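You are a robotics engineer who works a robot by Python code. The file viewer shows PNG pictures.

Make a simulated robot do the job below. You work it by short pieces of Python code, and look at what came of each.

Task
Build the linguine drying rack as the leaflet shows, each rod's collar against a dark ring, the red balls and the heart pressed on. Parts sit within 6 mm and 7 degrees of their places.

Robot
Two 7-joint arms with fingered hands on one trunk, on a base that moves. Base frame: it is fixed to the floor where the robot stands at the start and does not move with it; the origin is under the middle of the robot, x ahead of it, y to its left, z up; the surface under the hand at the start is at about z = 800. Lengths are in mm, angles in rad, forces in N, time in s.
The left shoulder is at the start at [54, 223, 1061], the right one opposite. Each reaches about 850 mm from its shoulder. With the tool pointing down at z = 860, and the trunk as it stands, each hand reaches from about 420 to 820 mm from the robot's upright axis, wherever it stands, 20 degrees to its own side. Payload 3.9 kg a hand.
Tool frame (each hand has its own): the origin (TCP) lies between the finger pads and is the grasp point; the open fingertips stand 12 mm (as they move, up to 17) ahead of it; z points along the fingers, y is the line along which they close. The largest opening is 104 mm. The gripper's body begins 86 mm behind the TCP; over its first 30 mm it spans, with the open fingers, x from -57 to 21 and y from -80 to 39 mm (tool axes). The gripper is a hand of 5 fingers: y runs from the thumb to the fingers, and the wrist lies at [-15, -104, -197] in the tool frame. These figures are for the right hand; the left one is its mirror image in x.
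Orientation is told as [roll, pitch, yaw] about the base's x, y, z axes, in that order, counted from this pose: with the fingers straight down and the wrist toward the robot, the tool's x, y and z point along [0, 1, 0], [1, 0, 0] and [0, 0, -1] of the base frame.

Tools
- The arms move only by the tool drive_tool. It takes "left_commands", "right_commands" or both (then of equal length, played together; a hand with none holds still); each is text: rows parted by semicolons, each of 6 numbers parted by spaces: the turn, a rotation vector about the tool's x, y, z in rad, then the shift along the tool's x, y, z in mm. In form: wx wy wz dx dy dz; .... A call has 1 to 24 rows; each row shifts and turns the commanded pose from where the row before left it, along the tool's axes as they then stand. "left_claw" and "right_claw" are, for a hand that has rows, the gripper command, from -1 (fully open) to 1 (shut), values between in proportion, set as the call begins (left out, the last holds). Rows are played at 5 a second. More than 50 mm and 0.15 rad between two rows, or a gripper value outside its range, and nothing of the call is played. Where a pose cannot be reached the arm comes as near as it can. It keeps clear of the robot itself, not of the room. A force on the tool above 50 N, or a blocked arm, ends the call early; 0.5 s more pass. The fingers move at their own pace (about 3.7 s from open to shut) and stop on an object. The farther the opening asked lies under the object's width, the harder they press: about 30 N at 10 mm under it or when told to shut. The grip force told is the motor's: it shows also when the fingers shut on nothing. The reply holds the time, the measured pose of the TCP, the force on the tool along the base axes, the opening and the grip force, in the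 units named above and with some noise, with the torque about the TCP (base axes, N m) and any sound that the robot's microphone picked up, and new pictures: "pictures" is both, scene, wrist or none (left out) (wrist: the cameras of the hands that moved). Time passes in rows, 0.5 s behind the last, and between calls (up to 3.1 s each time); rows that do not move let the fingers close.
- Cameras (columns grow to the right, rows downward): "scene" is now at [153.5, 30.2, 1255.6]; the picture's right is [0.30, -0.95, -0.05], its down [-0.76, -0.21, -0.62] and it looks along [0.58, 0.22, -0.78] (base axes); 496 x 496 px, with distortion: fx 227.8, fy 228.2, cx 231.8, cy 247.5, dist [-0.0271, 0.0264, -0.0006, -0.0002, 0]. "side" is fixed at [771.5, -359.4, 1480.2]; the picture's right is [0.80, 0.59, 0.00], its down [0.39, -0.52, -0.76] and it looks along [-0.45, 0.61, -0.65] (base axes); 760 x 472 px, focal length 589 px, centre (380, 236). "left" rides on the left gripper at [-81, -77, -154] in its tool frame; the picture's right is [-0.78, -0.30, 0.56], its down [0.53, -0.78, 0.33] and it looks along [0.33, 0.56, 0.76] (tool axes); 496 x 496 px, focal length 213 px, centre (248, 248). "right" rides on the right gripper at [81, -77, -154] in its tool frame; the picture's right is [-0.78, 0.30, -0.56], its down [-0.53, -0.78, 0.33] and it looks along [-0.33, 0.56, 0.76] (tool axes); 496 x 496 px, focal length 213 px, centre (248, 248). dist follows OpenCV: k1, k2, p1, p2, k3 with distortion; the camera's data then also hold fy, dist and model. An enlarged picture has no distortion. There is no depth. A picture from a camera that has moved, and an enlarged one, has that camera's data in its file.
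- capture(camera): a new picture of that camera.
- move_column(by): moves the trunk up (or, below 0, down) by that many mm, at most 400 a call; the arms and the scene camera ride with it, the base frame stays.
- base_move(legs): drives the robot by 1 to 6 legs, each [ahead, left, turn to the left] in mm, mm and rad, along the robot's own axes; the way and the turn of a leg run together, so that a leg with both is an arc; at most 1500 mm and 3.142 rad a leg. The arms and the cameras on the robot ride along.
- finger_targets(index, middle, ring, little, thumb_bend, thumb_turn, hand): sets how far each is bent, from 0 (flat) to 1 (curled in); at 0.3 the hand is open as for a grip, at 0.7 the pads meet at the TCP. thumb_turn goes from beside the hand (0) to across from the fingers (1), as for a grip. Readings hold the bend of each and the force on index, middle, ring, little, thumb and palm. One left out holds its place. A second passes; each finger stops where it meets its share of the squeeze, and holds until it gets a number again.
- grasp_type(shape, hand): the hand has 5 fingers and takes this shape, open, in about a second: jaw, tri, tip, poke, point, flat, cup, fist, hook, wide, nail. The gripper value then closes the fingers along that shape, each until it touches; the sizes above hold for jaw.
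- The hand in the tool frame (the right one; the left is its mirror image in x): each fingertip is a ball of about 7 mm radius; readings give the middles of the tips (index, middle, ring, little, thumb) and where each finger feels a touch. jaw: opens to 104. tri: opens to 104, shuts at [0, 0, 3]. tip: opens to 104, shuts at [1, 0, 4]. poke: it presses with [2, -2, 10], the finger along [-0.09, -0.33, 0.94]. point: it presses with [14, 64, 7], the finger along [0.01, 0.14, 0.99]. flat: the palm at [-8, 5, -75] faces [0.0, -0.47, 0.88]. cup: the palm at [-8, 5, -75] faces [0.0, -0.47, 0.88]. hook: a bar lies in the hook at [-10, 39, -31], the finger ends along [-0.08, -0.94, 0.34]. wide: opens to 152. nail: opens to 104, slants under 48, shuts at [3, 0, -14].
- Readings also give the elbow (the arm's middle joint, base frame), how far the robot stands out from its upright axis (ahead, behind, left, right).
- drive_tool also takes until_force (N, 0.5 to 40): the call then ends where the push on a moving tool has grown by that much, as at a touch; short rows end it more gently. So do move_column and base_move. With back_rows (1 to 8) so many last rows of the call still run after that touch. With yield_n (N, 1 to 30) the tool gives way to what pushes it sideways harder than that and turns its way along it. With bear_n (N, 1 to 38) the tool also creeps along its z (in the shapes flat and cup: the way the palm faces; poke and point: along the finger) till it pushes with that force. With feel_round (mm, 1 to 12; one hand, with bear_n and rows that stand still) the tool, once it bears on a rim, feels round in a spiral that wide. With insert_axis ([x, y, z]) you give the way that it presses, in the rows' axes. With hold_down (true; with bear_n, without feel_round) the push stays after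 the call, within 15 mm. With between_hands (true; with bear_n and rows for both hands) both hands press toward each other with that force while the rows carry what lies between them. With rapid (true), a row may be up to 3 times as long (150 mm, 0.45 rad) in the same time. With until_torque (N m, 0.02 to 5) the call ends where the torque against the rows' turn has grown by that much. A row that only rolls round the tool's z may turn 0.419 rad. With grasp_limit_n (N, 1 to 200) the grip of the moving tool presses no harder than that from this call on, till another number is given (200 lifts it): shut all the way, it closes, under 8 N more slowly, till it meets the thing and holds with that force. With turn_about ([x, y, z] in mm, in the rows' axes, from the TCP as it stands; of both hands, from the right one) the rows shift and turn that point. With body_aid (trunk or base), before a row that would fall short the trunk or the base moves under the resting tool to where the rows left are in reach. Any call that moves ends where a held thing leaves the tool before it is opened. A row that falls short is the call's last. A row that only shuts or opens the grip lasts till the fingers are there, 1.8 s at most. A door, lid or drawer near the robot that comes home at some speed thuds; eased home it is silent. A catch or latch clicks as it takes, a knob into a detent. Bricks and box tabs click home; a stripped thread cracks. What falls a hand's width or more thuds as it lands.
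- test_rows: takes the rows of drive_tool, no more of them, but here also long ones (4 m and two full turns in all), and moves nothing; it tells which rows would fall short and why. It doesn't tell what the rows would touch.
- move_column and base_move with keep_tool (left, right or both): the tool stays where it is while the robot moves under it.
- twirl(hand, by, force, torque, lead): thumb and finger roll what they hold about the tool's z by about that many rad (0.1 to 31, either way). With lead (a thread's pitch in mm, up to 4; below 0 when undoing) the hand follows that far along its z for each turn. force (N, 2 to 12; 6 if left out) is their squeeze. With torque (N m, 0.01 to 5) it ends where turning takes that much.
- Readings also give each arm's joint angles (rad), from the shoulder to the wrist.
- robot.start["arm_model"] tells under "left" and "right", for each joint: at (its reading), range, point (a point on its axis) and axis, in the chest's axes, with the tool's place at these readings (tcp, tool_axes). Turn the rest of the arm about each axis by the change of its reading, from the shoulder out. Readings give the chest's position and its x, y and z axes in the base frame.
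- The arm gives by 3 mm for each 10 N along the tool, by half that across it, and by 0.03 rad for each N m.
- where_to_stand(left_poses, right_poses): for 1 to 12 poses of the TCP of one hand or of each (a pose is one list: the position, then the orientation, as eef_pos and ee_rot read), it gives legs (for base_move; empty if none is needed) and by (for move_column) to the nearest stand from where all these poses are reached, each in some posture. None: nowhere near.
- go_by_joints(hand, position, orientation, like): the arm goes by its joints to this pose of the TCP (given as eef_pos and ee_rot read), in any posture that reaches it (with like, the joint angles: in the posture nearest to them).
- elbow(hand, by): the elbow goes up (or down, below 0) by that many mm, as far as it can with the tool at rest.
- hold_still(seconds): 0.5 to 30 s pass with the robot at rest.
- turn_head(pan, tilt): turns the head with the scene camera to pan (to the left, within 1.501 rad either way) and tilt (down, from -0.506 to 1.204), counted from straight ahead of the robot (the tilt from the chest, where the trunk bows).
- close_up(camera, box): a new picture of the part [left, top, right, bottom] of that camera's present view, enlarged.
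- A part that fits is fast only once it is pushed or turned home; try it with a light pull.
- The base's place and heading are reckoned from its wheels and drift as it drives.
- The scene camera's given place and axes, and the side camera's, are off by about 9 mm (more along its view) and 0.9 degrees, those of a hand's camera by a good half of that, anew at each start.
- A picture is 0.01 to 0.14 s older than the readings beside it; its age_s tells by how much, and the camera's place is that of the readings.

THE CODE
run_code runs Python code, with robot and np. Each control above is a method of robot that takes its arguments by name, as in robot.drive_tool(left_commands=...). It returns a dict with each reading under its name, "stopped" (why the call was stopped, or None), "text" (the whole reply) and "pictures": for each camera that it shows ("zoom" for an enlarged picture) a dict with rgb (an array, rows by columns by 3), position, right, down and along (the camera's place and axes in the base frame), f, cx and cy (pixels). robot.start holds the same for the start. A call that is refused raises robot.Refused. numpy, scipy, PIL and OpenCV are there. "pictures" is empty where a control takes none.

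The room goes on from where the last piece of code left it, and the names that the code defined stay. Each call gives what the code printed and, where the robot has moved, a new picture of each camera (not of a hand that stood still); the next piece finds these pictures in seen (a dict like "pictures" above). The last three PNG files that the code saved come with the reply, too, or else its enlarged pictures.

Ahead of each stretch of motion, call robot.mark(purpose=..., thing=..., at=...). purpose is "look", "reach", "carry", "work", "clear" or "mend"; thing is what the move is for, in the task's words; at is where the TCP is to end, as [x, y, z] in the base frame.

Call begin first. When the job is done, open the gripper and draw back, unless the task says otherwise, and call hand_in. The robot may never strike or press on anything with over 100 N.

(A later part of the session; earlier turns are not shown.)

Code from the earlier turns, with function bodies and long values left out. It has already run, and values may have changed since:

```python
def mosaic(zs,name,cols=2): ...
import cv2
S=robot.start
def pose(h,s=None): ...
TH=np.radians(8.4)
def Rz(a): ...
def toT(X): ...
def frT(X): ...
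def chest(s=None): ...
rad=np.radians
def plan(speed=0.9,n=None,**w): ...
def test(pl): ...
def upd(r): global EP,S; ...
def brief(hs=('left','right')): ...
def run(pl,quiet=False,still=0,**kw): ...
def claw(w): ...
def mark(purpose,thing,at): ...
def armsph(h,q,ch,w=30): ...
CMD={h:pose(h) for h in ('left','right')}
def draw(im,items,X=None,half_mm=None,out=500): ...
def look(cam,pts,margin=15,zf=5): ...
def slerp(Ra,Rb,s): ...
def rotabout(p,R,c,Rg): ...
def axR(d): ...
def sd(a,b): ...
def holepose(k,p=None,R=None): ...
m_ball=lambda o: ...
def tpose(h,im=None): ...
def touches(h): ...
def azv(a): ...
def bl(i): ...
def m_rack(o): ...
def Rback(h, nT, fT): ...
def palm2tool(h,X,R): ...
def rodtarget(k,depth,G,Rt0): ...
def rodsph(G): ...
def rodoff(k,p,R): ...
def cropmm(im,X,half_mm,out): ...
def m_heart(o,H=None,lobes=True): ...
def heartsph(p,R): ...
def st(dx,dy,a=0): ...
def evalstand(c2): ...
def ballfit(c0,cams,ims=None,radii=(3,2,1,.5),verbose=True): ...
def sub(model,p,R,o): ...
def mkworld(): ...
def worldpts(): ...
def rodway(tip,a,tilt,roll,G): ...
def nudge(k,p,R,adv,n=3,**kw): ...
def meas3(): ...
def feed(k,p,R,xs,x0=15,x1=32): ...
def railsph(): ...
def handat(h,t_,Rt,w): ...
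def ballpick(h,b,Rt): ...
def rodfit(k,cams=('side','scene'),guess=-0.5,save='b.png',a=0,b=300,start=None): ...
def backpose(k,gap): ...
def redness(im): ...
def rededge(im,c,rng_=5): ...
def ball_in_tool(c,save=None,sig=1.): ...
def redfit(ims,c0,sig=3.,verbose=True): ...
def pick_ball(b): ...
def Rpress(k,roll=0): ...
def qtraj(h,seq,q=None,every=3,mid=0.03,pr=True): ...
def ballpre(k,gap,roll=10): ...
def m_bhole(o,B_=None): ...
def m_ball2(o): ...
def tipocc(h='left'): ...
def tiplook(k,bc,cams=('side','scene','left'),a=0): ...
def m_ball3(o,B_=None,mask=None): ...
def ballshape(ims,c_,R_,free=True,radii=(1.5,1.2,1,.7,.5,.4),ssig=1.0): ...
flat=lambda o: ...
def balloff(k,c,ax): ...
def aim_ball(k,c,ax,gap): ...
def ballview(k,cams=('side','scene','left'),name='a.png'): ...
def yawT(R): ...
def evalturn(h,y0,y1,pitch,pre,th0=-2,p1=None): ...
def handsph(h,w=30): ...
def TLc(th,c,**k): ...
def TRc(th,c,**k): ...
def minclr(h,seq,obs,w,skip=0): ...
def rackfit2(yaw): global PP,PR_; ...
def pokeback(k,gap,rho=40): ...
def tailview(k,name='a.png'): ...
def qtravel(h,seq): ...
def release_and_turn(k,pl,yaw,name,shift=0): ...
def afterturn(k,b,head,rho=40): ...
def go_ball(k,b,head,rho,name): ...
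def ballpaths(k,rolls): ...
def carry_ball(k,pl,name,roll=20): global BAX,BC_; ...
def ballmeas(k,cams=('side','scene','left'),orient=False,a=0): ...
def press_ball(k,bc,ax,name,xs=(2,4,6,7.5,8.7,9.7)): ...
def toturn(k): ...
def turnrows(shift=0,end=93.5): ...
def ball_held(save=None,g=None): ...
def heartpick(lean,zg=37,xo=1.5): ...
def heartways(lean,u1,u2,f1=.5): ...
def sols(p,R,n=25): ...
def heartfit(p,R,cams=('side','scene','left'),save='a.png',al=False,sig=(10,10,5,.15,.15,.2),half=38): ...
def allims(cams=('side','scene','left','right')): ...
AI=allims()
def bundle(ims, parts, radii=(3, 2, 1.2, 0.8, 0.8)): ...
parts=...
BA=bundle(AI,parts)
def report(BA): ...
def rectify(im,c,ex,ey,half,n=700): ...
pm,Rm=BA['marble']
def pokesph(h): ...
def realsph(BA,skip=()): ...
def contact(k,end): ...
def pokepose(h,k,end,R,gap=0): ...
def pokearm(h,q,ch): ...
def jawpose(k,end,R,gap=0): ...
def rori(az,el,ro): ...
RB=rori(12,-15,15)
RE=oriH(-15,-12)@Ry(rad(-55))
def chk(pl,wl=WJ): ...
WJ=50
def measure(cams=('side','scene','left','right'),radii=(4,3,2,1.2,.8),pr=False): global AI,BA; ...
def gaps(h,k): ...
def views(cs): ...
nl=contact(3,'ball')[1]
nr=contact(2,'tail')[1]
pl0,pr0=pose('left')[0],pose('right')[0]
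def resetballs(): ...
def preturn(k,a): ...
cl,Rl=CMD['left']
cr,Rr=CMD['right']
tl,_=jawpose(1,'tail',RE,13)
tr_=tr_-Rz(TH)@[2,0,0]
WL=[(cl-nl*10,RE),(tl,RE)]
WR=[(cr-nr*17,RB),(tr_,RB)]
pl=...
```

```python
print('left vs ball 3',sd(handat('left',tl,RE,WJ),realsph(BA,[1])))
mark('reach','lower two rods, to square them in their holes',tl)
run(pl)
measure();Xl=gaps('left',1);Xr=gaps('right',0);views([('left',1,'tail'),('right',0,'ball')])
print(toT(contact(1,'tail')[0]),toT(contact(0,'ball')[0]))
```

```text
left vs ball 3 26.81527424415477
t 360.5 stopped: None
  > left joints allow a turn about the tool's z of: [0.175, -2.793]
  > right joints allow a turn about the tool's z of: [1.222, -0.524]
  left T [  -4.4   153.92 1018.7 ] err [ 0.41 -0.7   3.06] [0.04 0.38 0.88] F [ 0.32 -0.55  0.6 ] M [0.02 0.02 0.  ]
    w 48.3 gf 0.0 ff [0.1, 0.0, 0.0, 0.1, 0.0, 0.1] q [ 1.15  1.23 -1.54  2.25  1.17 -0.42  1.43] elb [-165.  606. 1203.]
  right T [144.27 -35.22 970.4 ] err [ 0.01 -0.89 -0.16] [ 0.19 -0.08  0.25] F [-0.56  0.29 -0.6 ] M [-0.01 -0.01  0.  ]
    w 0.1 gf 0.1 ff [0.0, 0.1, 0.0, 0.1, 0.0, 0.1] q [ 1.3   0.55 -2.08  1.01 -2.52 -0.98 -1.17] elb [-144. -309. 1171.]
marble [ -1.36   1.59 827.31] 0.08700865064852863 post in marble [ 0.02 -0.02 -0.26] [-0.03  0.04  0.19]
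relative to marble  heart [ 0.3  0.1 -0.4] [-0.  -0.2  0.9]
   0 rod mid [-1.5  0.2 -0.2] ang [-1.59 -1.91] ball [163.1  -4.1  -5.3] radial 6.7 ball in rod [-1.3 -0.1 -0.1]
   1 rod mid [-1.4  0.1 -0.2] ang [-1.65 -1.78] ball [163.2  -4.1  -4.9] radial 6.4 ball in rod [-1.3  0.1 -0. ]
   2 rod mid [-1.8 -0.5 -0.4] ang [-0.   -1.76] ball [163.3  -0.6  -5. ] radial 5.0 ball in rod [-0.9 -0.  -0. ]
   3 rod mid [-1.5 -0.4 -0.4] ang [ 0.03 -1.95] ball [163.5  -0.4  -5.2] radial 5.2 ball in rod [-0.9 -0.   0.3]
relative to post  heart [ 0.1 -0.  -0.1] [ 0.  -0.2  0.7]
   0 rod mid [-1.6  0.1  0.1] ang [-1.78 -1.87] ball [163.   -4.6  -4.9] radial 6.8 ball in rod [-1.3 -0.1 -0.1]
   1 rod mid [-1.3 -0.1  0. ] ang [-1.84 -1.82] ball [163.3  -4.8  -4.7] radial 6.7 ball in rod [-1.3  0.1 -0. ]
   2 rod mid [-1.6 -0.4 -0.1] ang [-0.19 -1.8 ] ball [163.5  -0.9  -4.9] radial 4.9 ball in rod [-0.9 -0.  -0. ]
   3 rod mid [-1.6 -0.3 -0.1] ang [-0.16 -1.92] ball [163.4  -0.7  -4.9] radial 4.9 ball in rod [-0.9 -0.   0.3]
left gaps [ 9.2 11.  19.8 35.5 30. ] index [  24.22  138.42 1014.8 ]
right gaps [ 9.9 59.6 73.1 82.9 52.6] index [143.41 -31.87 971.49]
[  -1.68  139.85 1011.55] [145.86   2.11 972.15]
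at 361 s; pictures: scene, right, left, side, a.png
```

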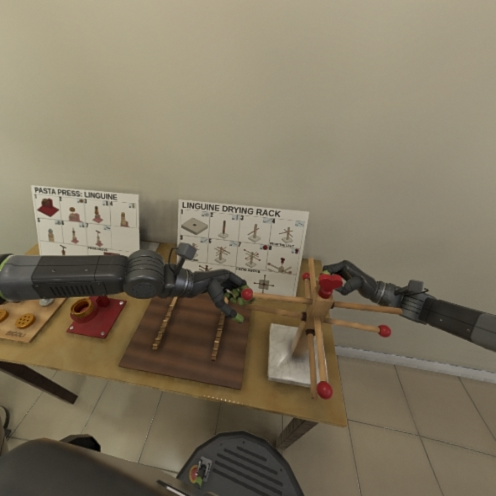

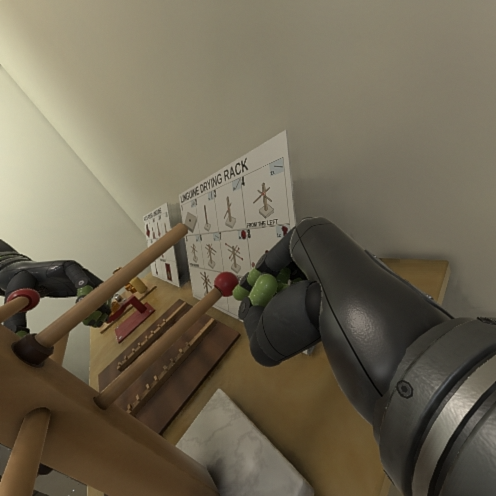

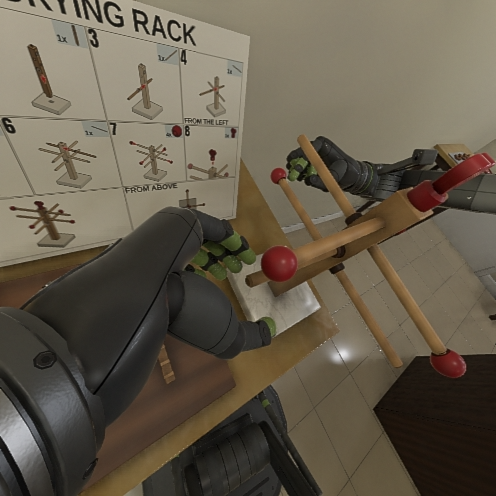

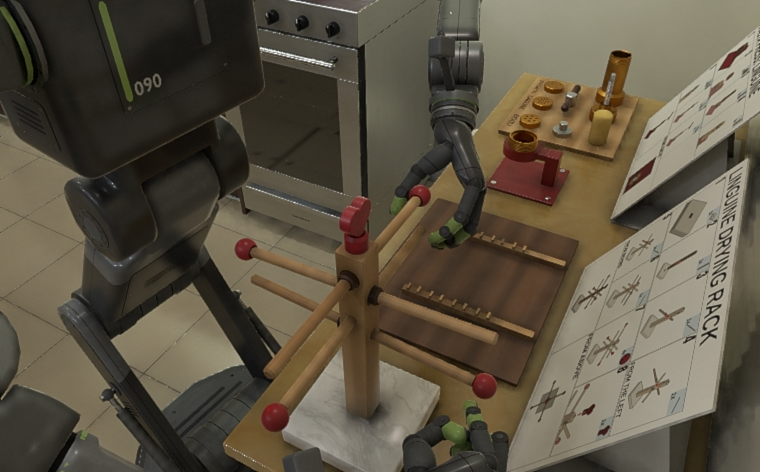

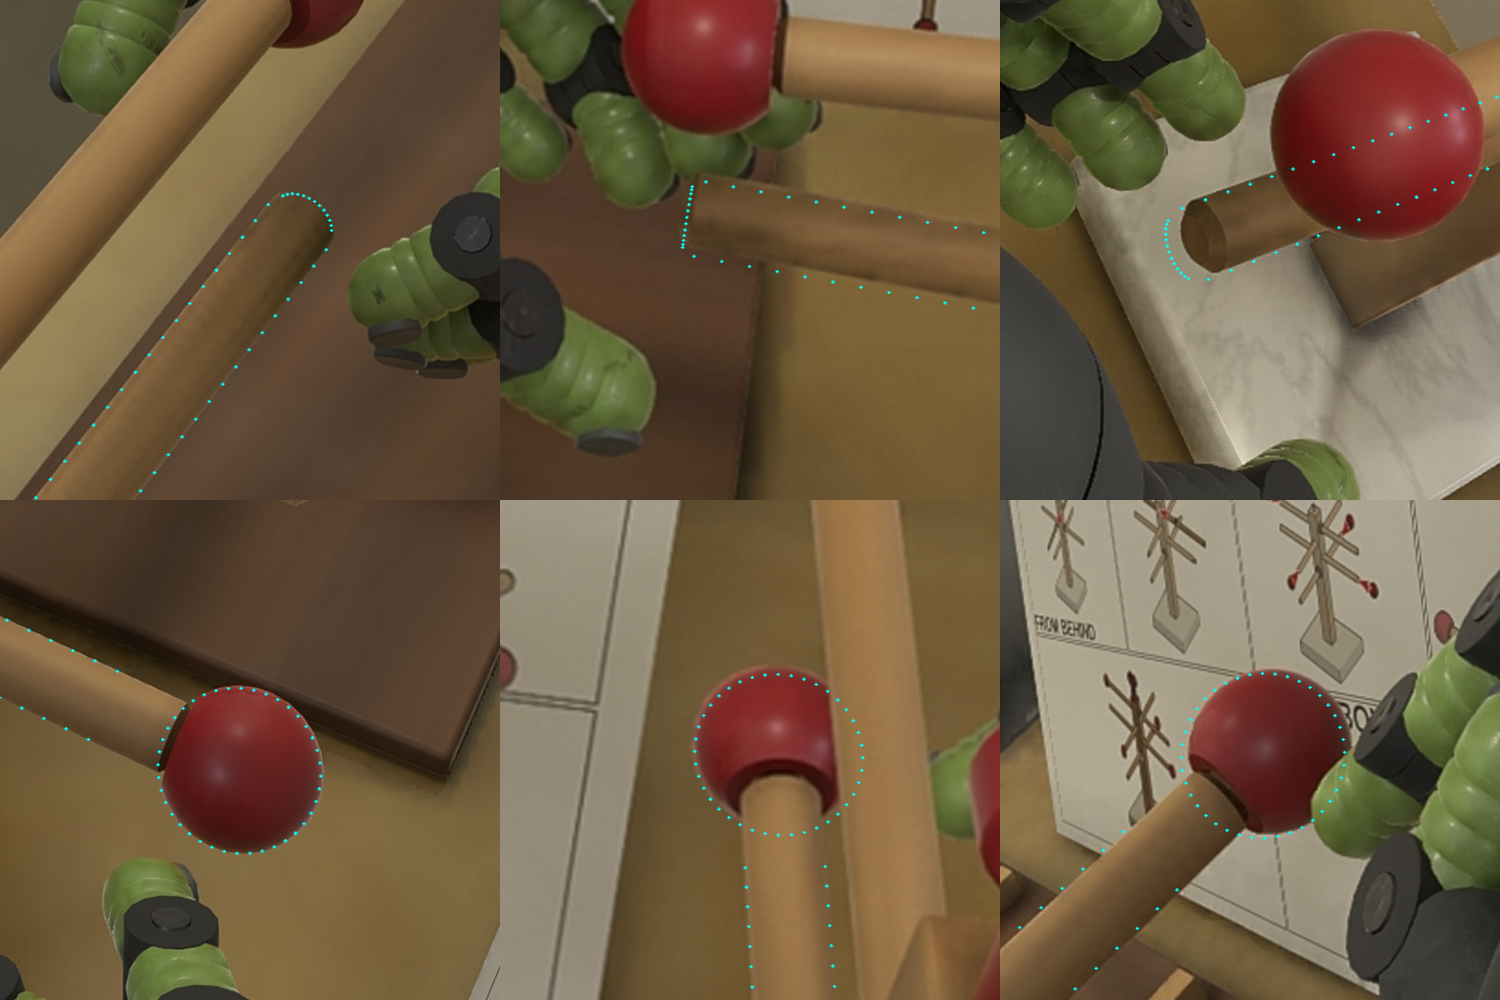

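```python
cl,Rl=CMD['left'];cr,Rr=CMD['right']
mark('work','lower two rods',cl+nl*13)
run({'left':[(cl+nl*a-[0,0,2.5],Rl) for a in (6.5,10.3,12.9)],'right':[(cr+nr*a,Rr) for a in (6,9.5,12.0)]})
preturn(0,1.3);preturn(1,1.3)
measure();Xl=gaps('left',1);Xr=gaps('right',0);views([('left',1,'tail'),('right',0,'ball')])
```

```text
t 361.4 stopped: None
  > left joints allow a turn about the tool's z of: [0.175, -2.793]
  > right joints allow a turn about the tool's z of: [1.222, -0.524]
  left T [ -16.11  154.03 1014.7 ] err [ 1.6  -0.57  1.56] [0.05 0.43 0.88] F [ 0.03 -0.51  0.5 ] M [-0.01 -0.01  0.  ]
    w 48.3 gf 0.0 ff [0.1, 0.0, 0.0, 0.0, 0.1, 0.0] q [ 1.11  1.24 -1.53  2.29  1.09 -0.42  1.49] elb [-174.  610. 1203.]
  right T [143.56 -22.89 969.5 ] err [-0.68 -0.55 -1.06] [0.15 0.03 0.25] F [-0.64 -0.21  0.1 ] M [-0.01 -0.02  0.01]
    w 0.1 gf 0.0 ff [0.0, 0.0, 0.1, 0.0, 0.0, 0.0] q [ 1.29  0.54 -2.07  1.02 -2.51 -0.95 -1.18] elb [-140. -309. 1168.]
marble [ -1.24   1.54 827.45] 0.08951863425255736 post in marble [-0.01  0.02 -0.34] [-0.    0.05  0.28]
relative to marble  heart [ 0.4  0.  -0.5] [-0.1 -0.2  1. ]
   0 rod mid [-1.6 -0.1 -0.2] ang [-0.22 -1.93] ball [163.1  -0.8  -5.3] radial 5.4 ball in rod [-1.2 -0.2 -0. ]
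   1 rod mid [-1.5 -0.3 -0.3] ang [-0.22 -1.73] ball [163.3  -0.7  -4.9] radial 4.9 ball in rod [-1.1  0.2 -0.1]
   2 rod mid [-1.7 -0.5 -0.4] ang [ 0.01 -1.8 ] ball [163.4  -0.5  -5.2] radial 5.2 ball in rod [-0.9  0.  -0. ]
   3 rod mid [-1.5 -0.4 -0.4] ang [ 0.03 -1.9 ] ball [163.6  -0.4  -5.3] radial 5.4 ball in rod [-0.8 -0.1  0. ]
relative to post  heart [ 0.2 -0.  -0.1] [-0.1 -0.3  0.7]
   0 rod mid [-1.8 -0.1  0.1] ang [-0.5  -1.88] ball [163.   -1.6  -4.8] radial 5.1 ball in rod [-1.2 -0.2 -0. ]
   1 rod mid [-1.5 -0.5  0.1] ang [-0.49 -1.73] ball [163.3  -1.5  -4.6] radial 4.8 ball in rod [-1.1  0.2 -0.1]
   2 rod mid [-1.5 -0.5 -0.1] ang [-0.27 -1.85] ball [163.5  -1.2  -4.9] radial 5.1 ball in rod [-0.9  0.  -0. ]
   3 rod mid [-1.5 -0.2 -0.1] ang [-0.25 -1.9 ] ball [163.6  -0.9  -5. ] radial 5.1 ball in rod [-0.8 -0.1  0. ]
left gaps [ 1.2  6.7 18.2 34.7 36.5] index [  12.75  139.7  1011.16]
right gaps [ 1.2 50.9 64.5 74.5 44.1] index [143.44 -19.95 971.78]
at 361 s; pictures: scene, right, left, side, a.png
```

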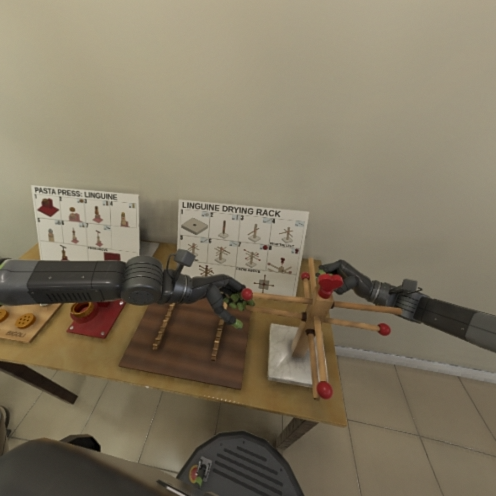

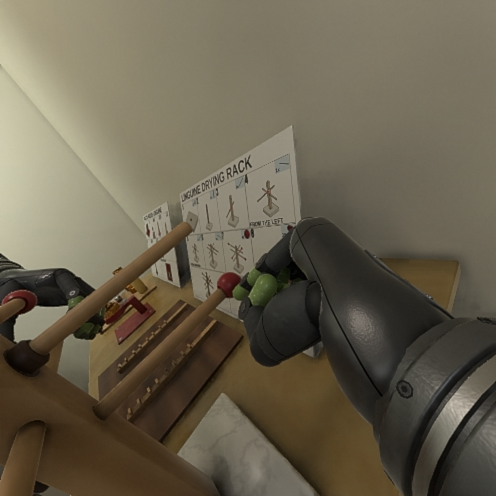

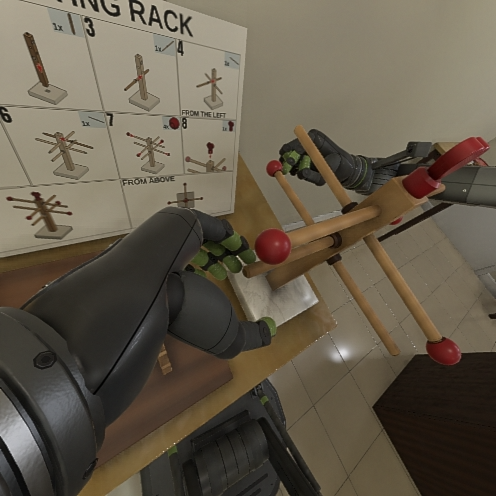

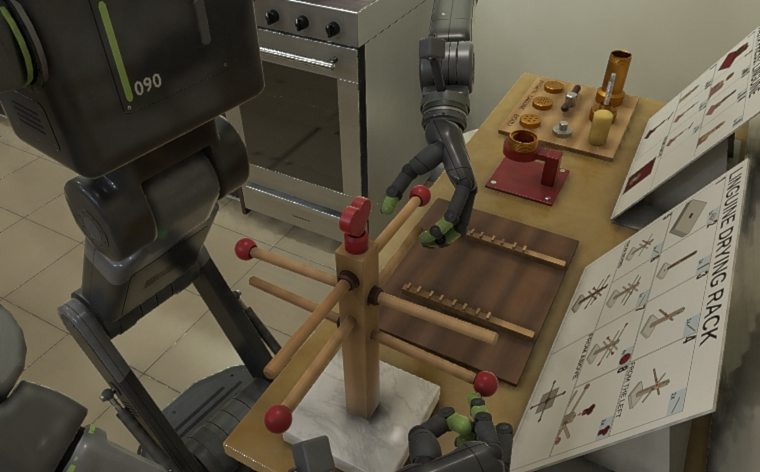

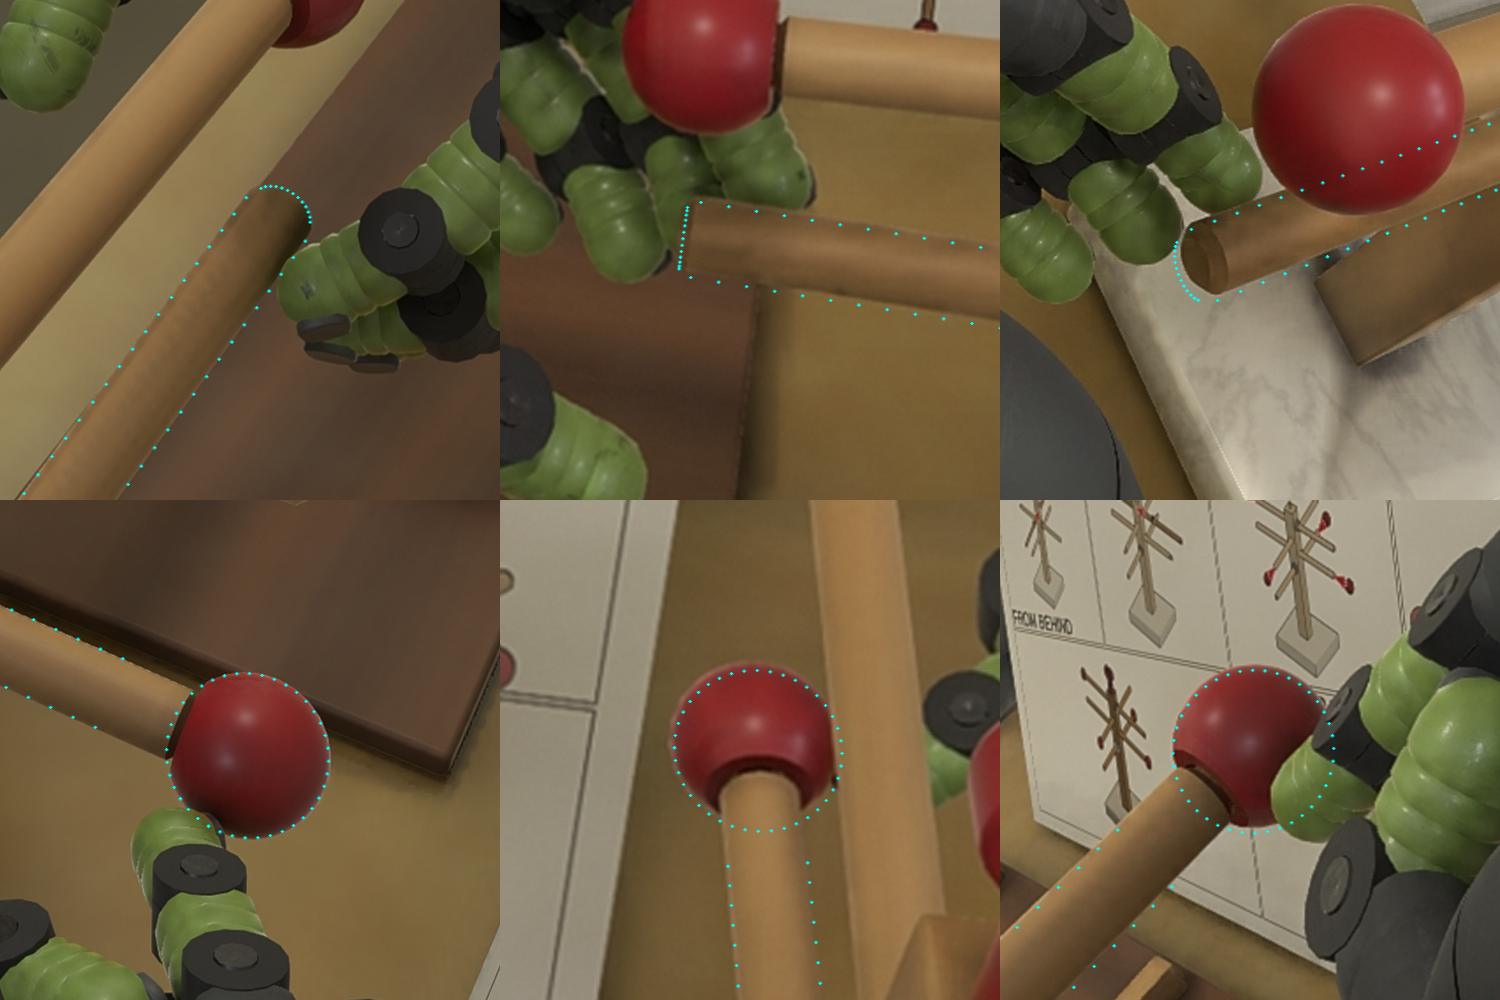

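```python
cl,Rl=CMD['left'];cr,Rr=CMD['right']
WL=[(cl-nl*13,Rl),(frT([0,215,1022]),Rl),(frT([15,300,1045]),Rl)]
WR=[(cr-nr*25,Rr),(frT([160,-150,1000]),Rr),(frT([125,-290,1050]),Rr)]
pl=plan(left=WL,right=WR,speed=.8);print(len(pl['left']),[toT(a[0]).round().tolist() for a in pl['left'][:4]],[toT(a[0]).round().tolist() for a in pl['right'][:3]])
chk(pl,50);chk({'left':pl['left']},100);test(pl)
```

```text
10 [[-9.0, 155.0, 1013.0], [-2.0, 168.0, 1015.0], [-1.0, 188.0, 1018.0], [-1.0, 208.0, 1021.0]] [[144.0, -38.0, 971.0], [146.0, -70.0, 973.0], [153.0, -103.0, 982.0]]
left rack [7, 15, 27, 43, 61, 75, 91, 107, 118, 123] e 0.0 margin 0.27 self 174 leaf 197 low 970 dq 0.18 [ 1.02  1.57 -1.33  2.06  2.28 -0.58  0.26]
right rack [16, 48, 82, 116, 137, 146, 153, 163, 169, 173] e 5.9 margin 0.09 self 232 leaf 91 low 924 dq 0.21 [ 1.25  0.58 -2.19  0.12 -2.51 -1.77 -0.74]
left rack [28, 38, 43, 54, 69, 83, 97, 112, 122, 128] e 0.0 margin 0.27 self 174 leaf 185 low 965 dq 0.18 [ 1.02  1.57 -1.33  2.06  2.28 -0.58  0.26]
right hand would fall short: row 8, 9 (row 8: the arm is stretched; short by 10.0 mm and 0.0 rad; the last pose is in reach with the trunk moved by -150.0 mm; with body_aid the robot looks for a place from which the rows are in reach)
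left fingertips at the last pose, as now bent (base frame): [[497.0, 256.0, 1042.0], [495.0, 266.0, 1028.0], [495.0, 279.0, 1017.0], [497.0, 298.0, 1011.0], [433.0, 267.0, 1051.0]]
right fingertips at the last pose, as now bent (base frame): [[661.0, -297.0, 1050.0], [677.0, -346.0, 1052.0], [683.0, -357.0, 1038.0], [687.0, -365.0, 1027.0], [671.0, -338.0, 1064.0]]
at 361 s; pictures: scene, side
```

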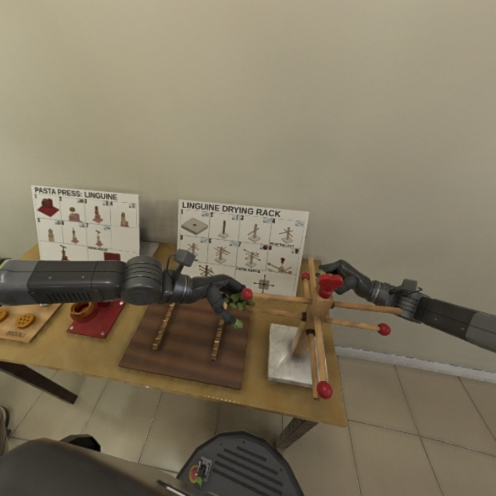

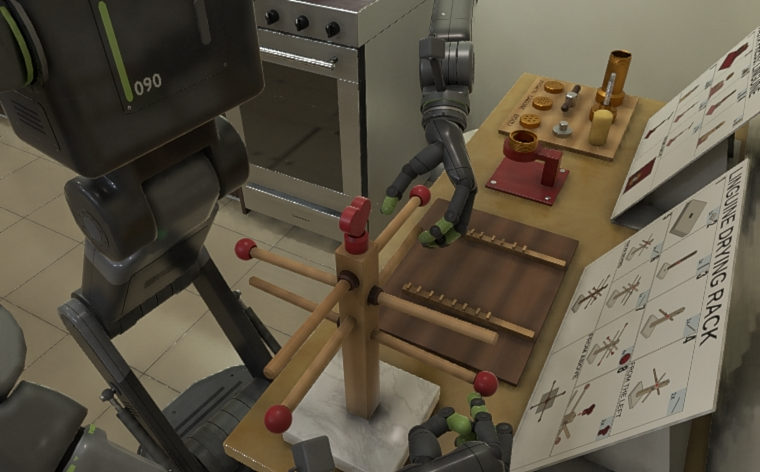

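```python
WR=[(cr-nr*25,Rr),(frT([140,-170,1010]),Rr),(frT([45,-295,1060]),Rr)]
pl=plan(left=WL,right=WR,speed=.8);pl['left'][0]=(cl-nl*9,Rl)
chk(pl,60);r=test(pl)
if r['text'].startswith('every row'):
    mark('clear','drying rack',WL[-1][0])
    run(pl,left_claw=-1)
    upd(robot.grasp_type(shape='jaw',hand='right'));brief()
    measure()
    mosaic([cv2.resize(im['rgb'],None,fx=750/max(im['rgb'].shape),fy=750/max(im['rgb'].shape),interpolation=cv2.INTER_AREA) for im in AI],'a.png',2)
    o=[]
    for k in range(4):
        X=holepose(k)[0]
        for c in ('side','scene','left','right'): o.append(draw(look(c,X,28,6),[],X,28,300))
    mosaic(o,'b.png',4)
```

```text
left rack [12, 19, 26, 39, 54, 68, 81, 95, 109, 119, 124] e 0.0 margin 0.27 self 174 leaf 194 low 969 dq 0.16 [ 1.    1.57 -1.31  2.06  2.28 -0.58  0.26]
right rack [17, 48, 83, 107, 121, 125, 125, 128, 134, 141, 145] e 0.0 margin 0.16 self 239 leaf 91 low 924 dq 0.08 [ 1.5   1.01 -2.22  0.93 -2.71 -1.48 -0.94]
every row is in reach
left fingertips at the last pose, as now bent (base frame): [[497.0, 256.0, 1042.0], [495.0, 266.0, 1028.0], [495.0, 279.0, 1017.0], [497.0, 298.0, 1011.0], [433.0, 267.0, 1051.0]]
right fingertips at the last pose, as now bent (base frame): [[583.0, -314.0, 1060.0], [599.0, -363.0, 1061.0], [604.0, -374.0, 1048.0], [609.0, -382.0, 1037.0], [593.0, -355.0, 1074.0]]
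t 364.5 stopped: None
  > left joints allow a turn about the tool's z of: [0.0, -3.142]
  > right joints allow a turn about the tool's z of: [0.524, -0.524]
  left T [  12.8   300.48 1046.8 ] err [-2.2   0.48  1.8 ] [0.15 0.35 0.74] F [-0.25  0.34  0.2 ] M [ 0.01 -0.02 -0.01]
    w 98.1 gf 0.0 ff [0.1, 0.0, 0.1, 0.0, 0.1, 0.0] q [ 1.14  1.58 -1.45  2.08  2.25 -0.57  0.31] elb [-268.  648. 1254.]
  right T [  45.68 -295.51 1058.7 ] err [ 0.68 -0.51 -1.3 ] [0.15 0.03 0.25] F [0.11 0.08 0.2 ] M [-0.02 -0.04  0.01]
    w 0.1 gf 0.1 ff [0.0, 0.0, 0.1, 0.0, 0.0, 0.0] q [ 1.49  1.   -2.22  0.92 -2.7  -1.49 -0.95] elb [-244. -407. 1228.]
t 365.5 stopped: None
  left T [  12.68  300.4  1046.7 ] err [-2.32  0.4   1.7 ] [0.15 0.35 0.74] F [ 0.6   0.62 -0.3 ] M [-0.01 -0.02  0.04]
    w 98.1 gf 0.0 ff [0.0, 0.0, 0.1, 0.0, 0.0, 0.0] q [ 1.14  1.58 -1.45  2.08  2.25 -0.57  0.31] elb [-268.  648. 1254.]
  right T [  45.12 -295.23 1059.1 ] err [ 0.12 -0.23 -0.9 ] [ 0.19 -0.08  0.25] F [-0.52 -0.12 -0.9 ] M [-0.02 -0.02  0.01]
    w 97.5 gf 0.0 ff [0.1, 0.0, 0.1, 0.0, 0.0, 0.1] q [ 1.49  1.   -2.22  0.91 -2.7  -1.49 -0.95] elb [-244. -407. 1228.]
marble [ -1.47   1.86 827.19] 0.11545232228376805 post in marble [-0.01  0.13 -0.47] [-0.04  0.03  0.28]
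relative to marble  heart [ 0.2  0.3 -0.4] [-0.2 -0.3  0.9]
   0 rod mid [-2.3  0.  -0.4] ang [-0.22 -1.84] ball [163.5  -0.6  -5.2] radial 5.2 ball in rod [-0.1 -0.  -0. ]
   1 rod mid [-2.8 -0.3 -0.2] ang [-0.21 -1.68] ball [163.4  -0.6  -5. ] radial 5.0 ball in rod [ 0.2  0.2 -0.4]
   2 rod mid [-2.3 -0.7 -0.4] ang [ 0.01 -1.83] ball [163.8  -0.7  -5.3] radial 5.3 ball in rod [ 0.2 -0.  -0. ]
   3 rod mid [-1.4 -0.3 -0.3] ang [ 0.03 -1.94] ball [164.2  -0.3  -5.5] radial 5.5 ball in rod [-0.4  0.  -0.1]
relative to post  heart [ 0.1 -0.   0.1] [-0.1 -0.3  0.6]
   0 rod mid [-2.4 -0.2  0.1] ang [-0.5  -1.81] ball [163.4  -1.6  -4.7] radial 4.9 ball in rod [-0.1 -0.  -0. ]
   1 rod mid [-2.5 -0.4  0.3] ang [-0.49 -1.72] ball [163.7  -1.5  -4.6] radial 4.9 ball in rod [ 0.2  0.2 -0.4]
   2 rod mid [-2.2 -0.4  0. ] ang [-0.27 -1.86] ball [163.9  -1.2  -4.9] radial 5.0 ball in rod [ 0.2 -0.  -0. ]
   3 rod mid [-1.7 -0.2  0.2] ang [-0.25 -1.9 ] ball [163.9  -0.9  -4.9] radial 5.0 ball in rod [-0.4  0.  -0.1]
at 379 s; pictures: scene, right, left, side, a.png, b.png
```

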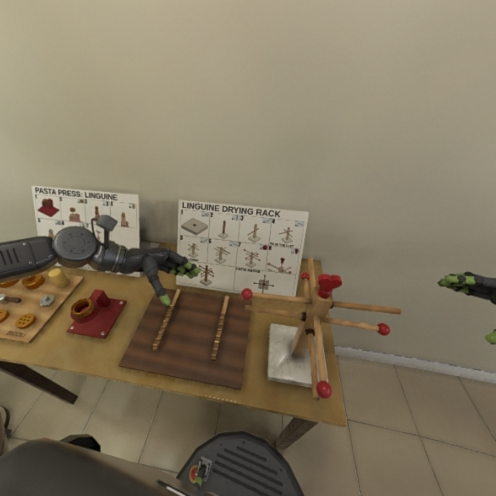

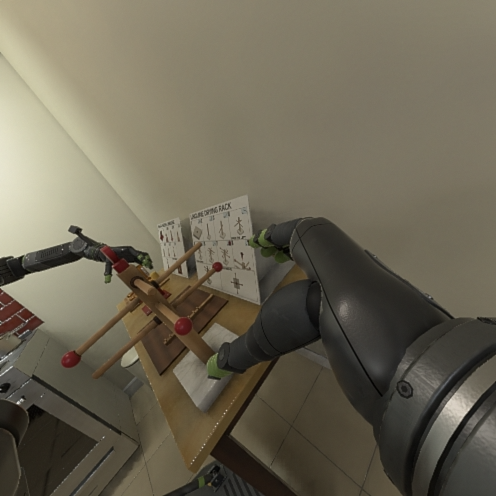

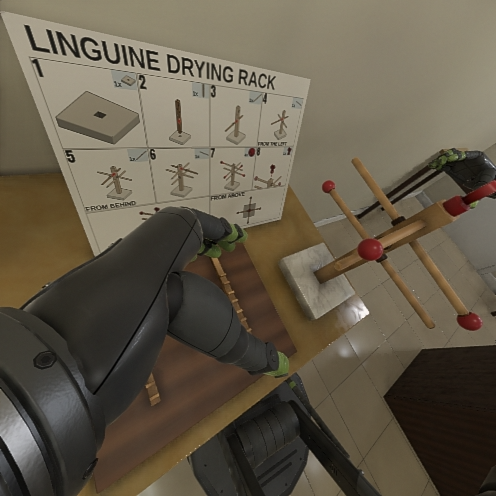

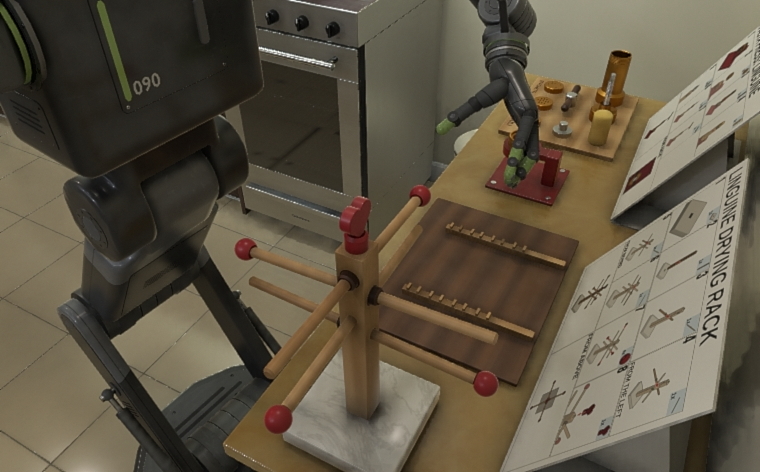

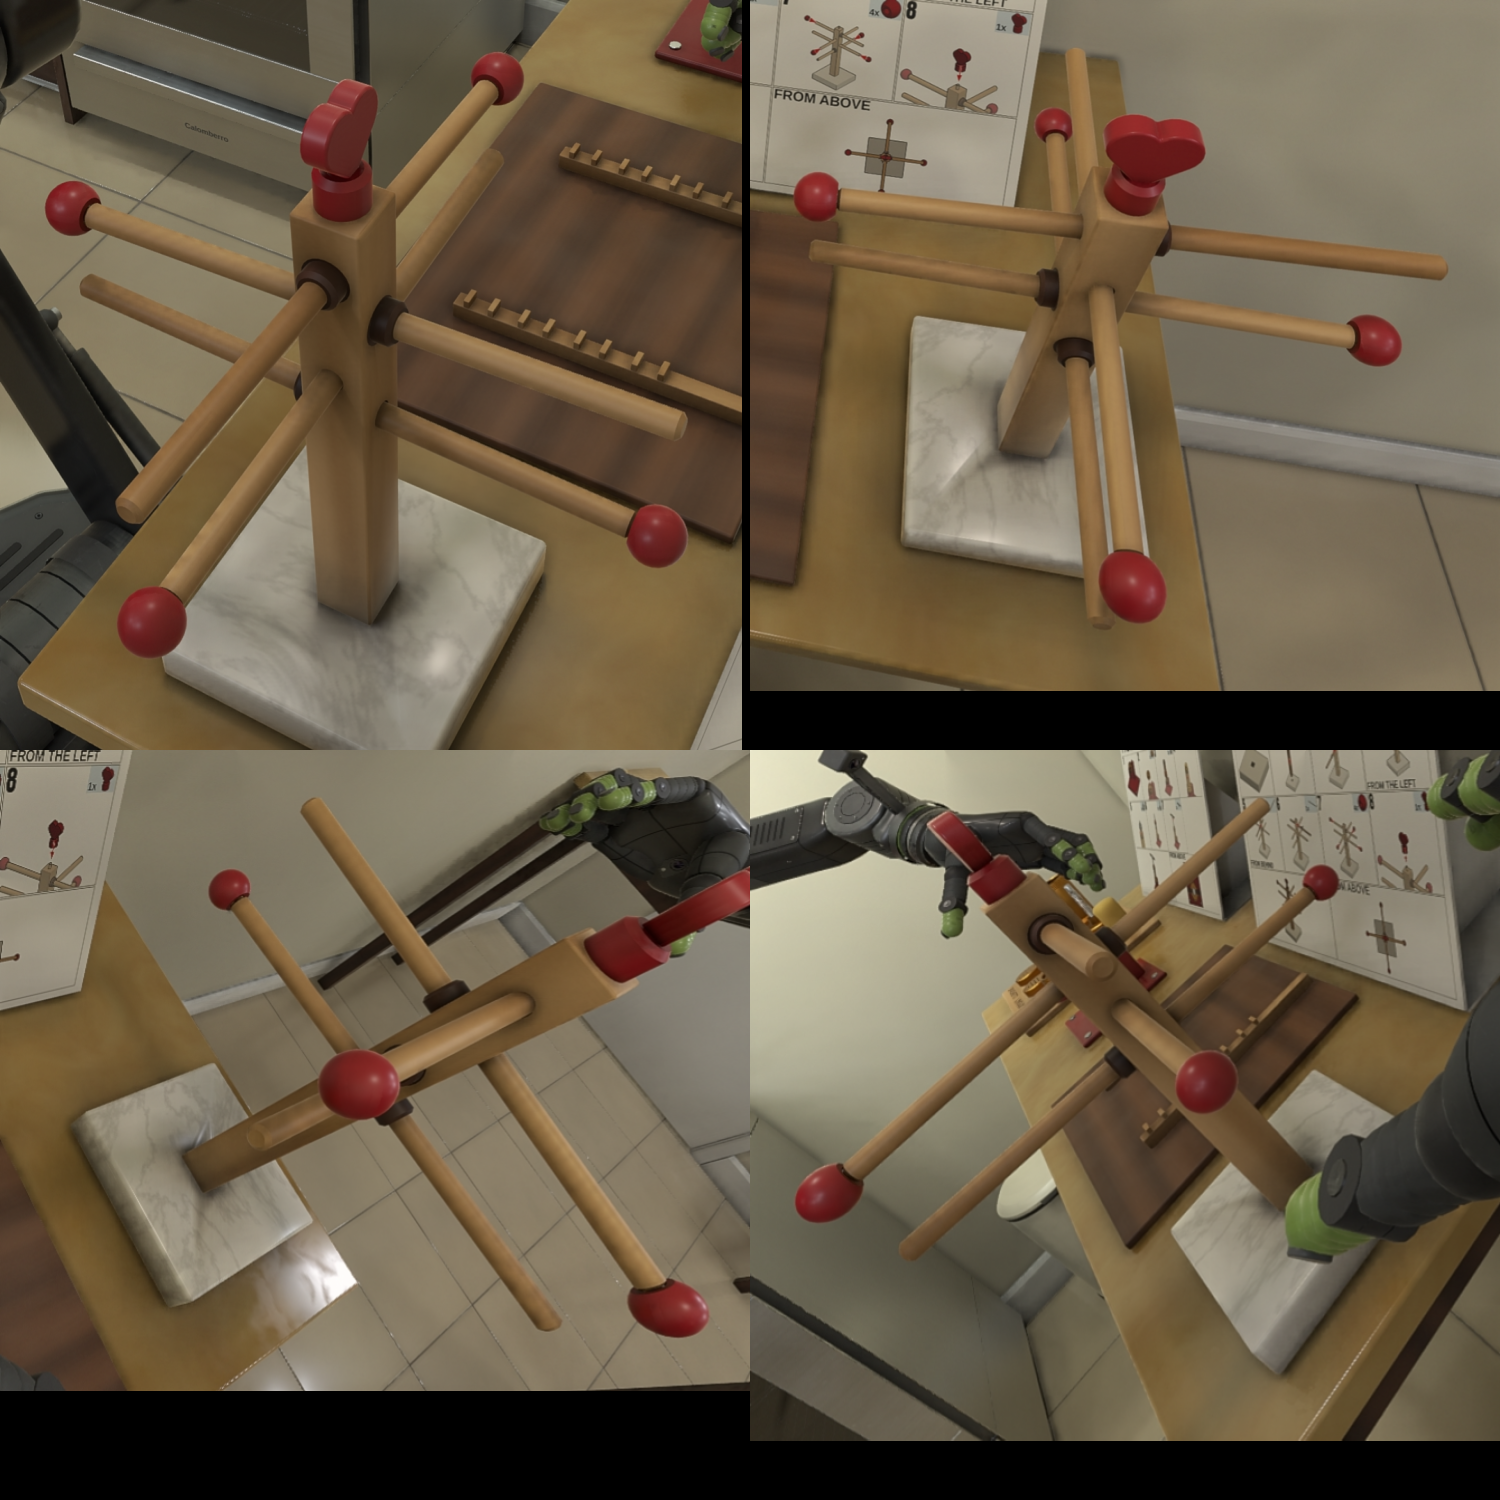

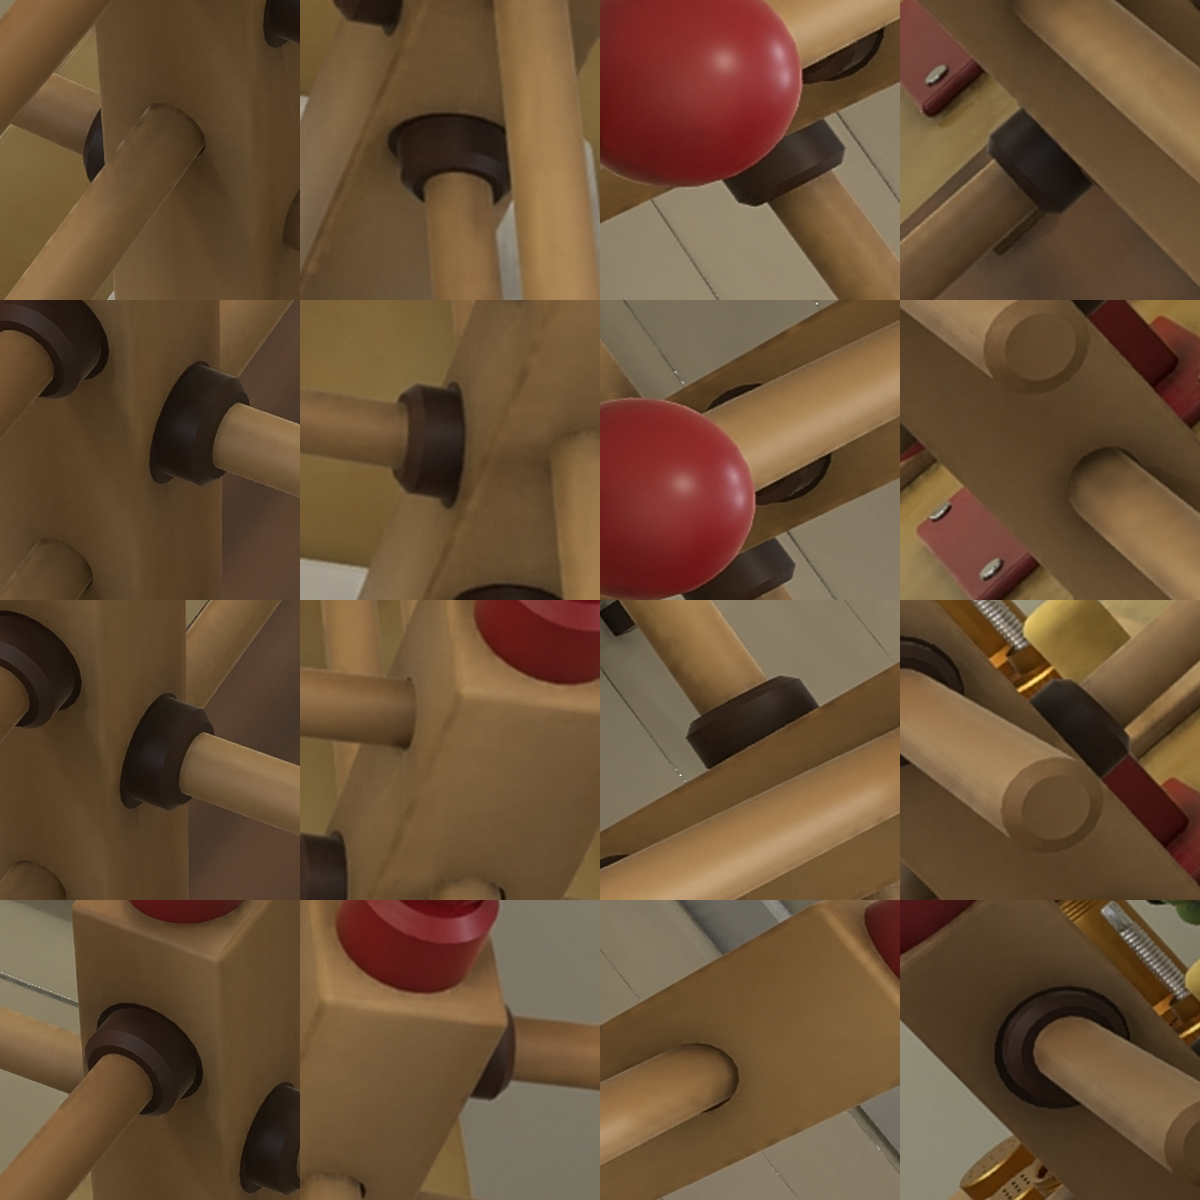

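```python
measure(radii=(2,1.2,.8))
im=look('scene',np.array([frT([182,0,804]),frT([182,440,804]),frT([329,0,1064]),frT([329,440,1064])]),5,6)
mosaic([im,AI[0]],'a.png',2)
```

```text
marble [ -1.44   2.08 827.15] 0.13090598651531893 post in marble [-0.1   0.16 -0.77] [-0.02  0.04  0.3 ]
relative to marble  heart [ 0.2  0.2 -0.6] [-0.3 -0.4  0.9]
   0 rod mid [-2.4 -0.  -0.6] ang [-0.24 -1.84] ball [163.3  -1.1  -5.1] radial 5.2 ball in rod [-0.3 -0.4  0.4]
   1 rod mid [-3.1 -0.4 -0.4] ang [-0.22 -1.72] ball [163.5  -0.7  -5.4] radial 5.4 ball in rod [ 0.7  0.2 -0.4]
   2 rod mid [-2.3 -0.8 -0.8] ang [ 0.   -1.84] ball [163.8  -0.7  -5.6] radial 5.6 ball in rod [0.2 0.  0.1]
   3 rod mid [-1.6 -0.3 -0.5] ang [ 0.03 -1.9 ] ball [164.   -0.2  -5.5] radial 5.5 ball in rod [-0.3 -0.  -0. ]
relative to post  heart [ 0.1 -0.   0.1] [-0.2 -0.4  0.6]
   0 rod mid [-2.4 -0.2  0.1] ang [-0.54 -1.8 ] ball [163.3  -2.1  -4.2] radial 4.7 ball in rod [-0.3 -0.4  0.4]
   1 rod mid [-2.9 -0.4  0.3] ang [-0.51 -1.74] ball [163.7  -1.5  -4.7] radial 4.9 ball in rod [ 0.7  0.2 -0.4]
   2 rod mid [-2.2 -0.5 -0. ] ang [-0.3  -1.88] ball [163.9  -1.3  -4.9] radial 5.1 ball in rod [0.2 0.  0.1]
   3 rod mid [-1.8 -0.2  0.2] ang [-0.27 -1.88] ball [163.8  -0.9  -4.7] radial 4.8 ball in rod [-0.3 -0.  -0. ]
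at 388 s; pictures: none, as the robot has not moved
```

Request:
hand_in()

```text
Handed in.
```

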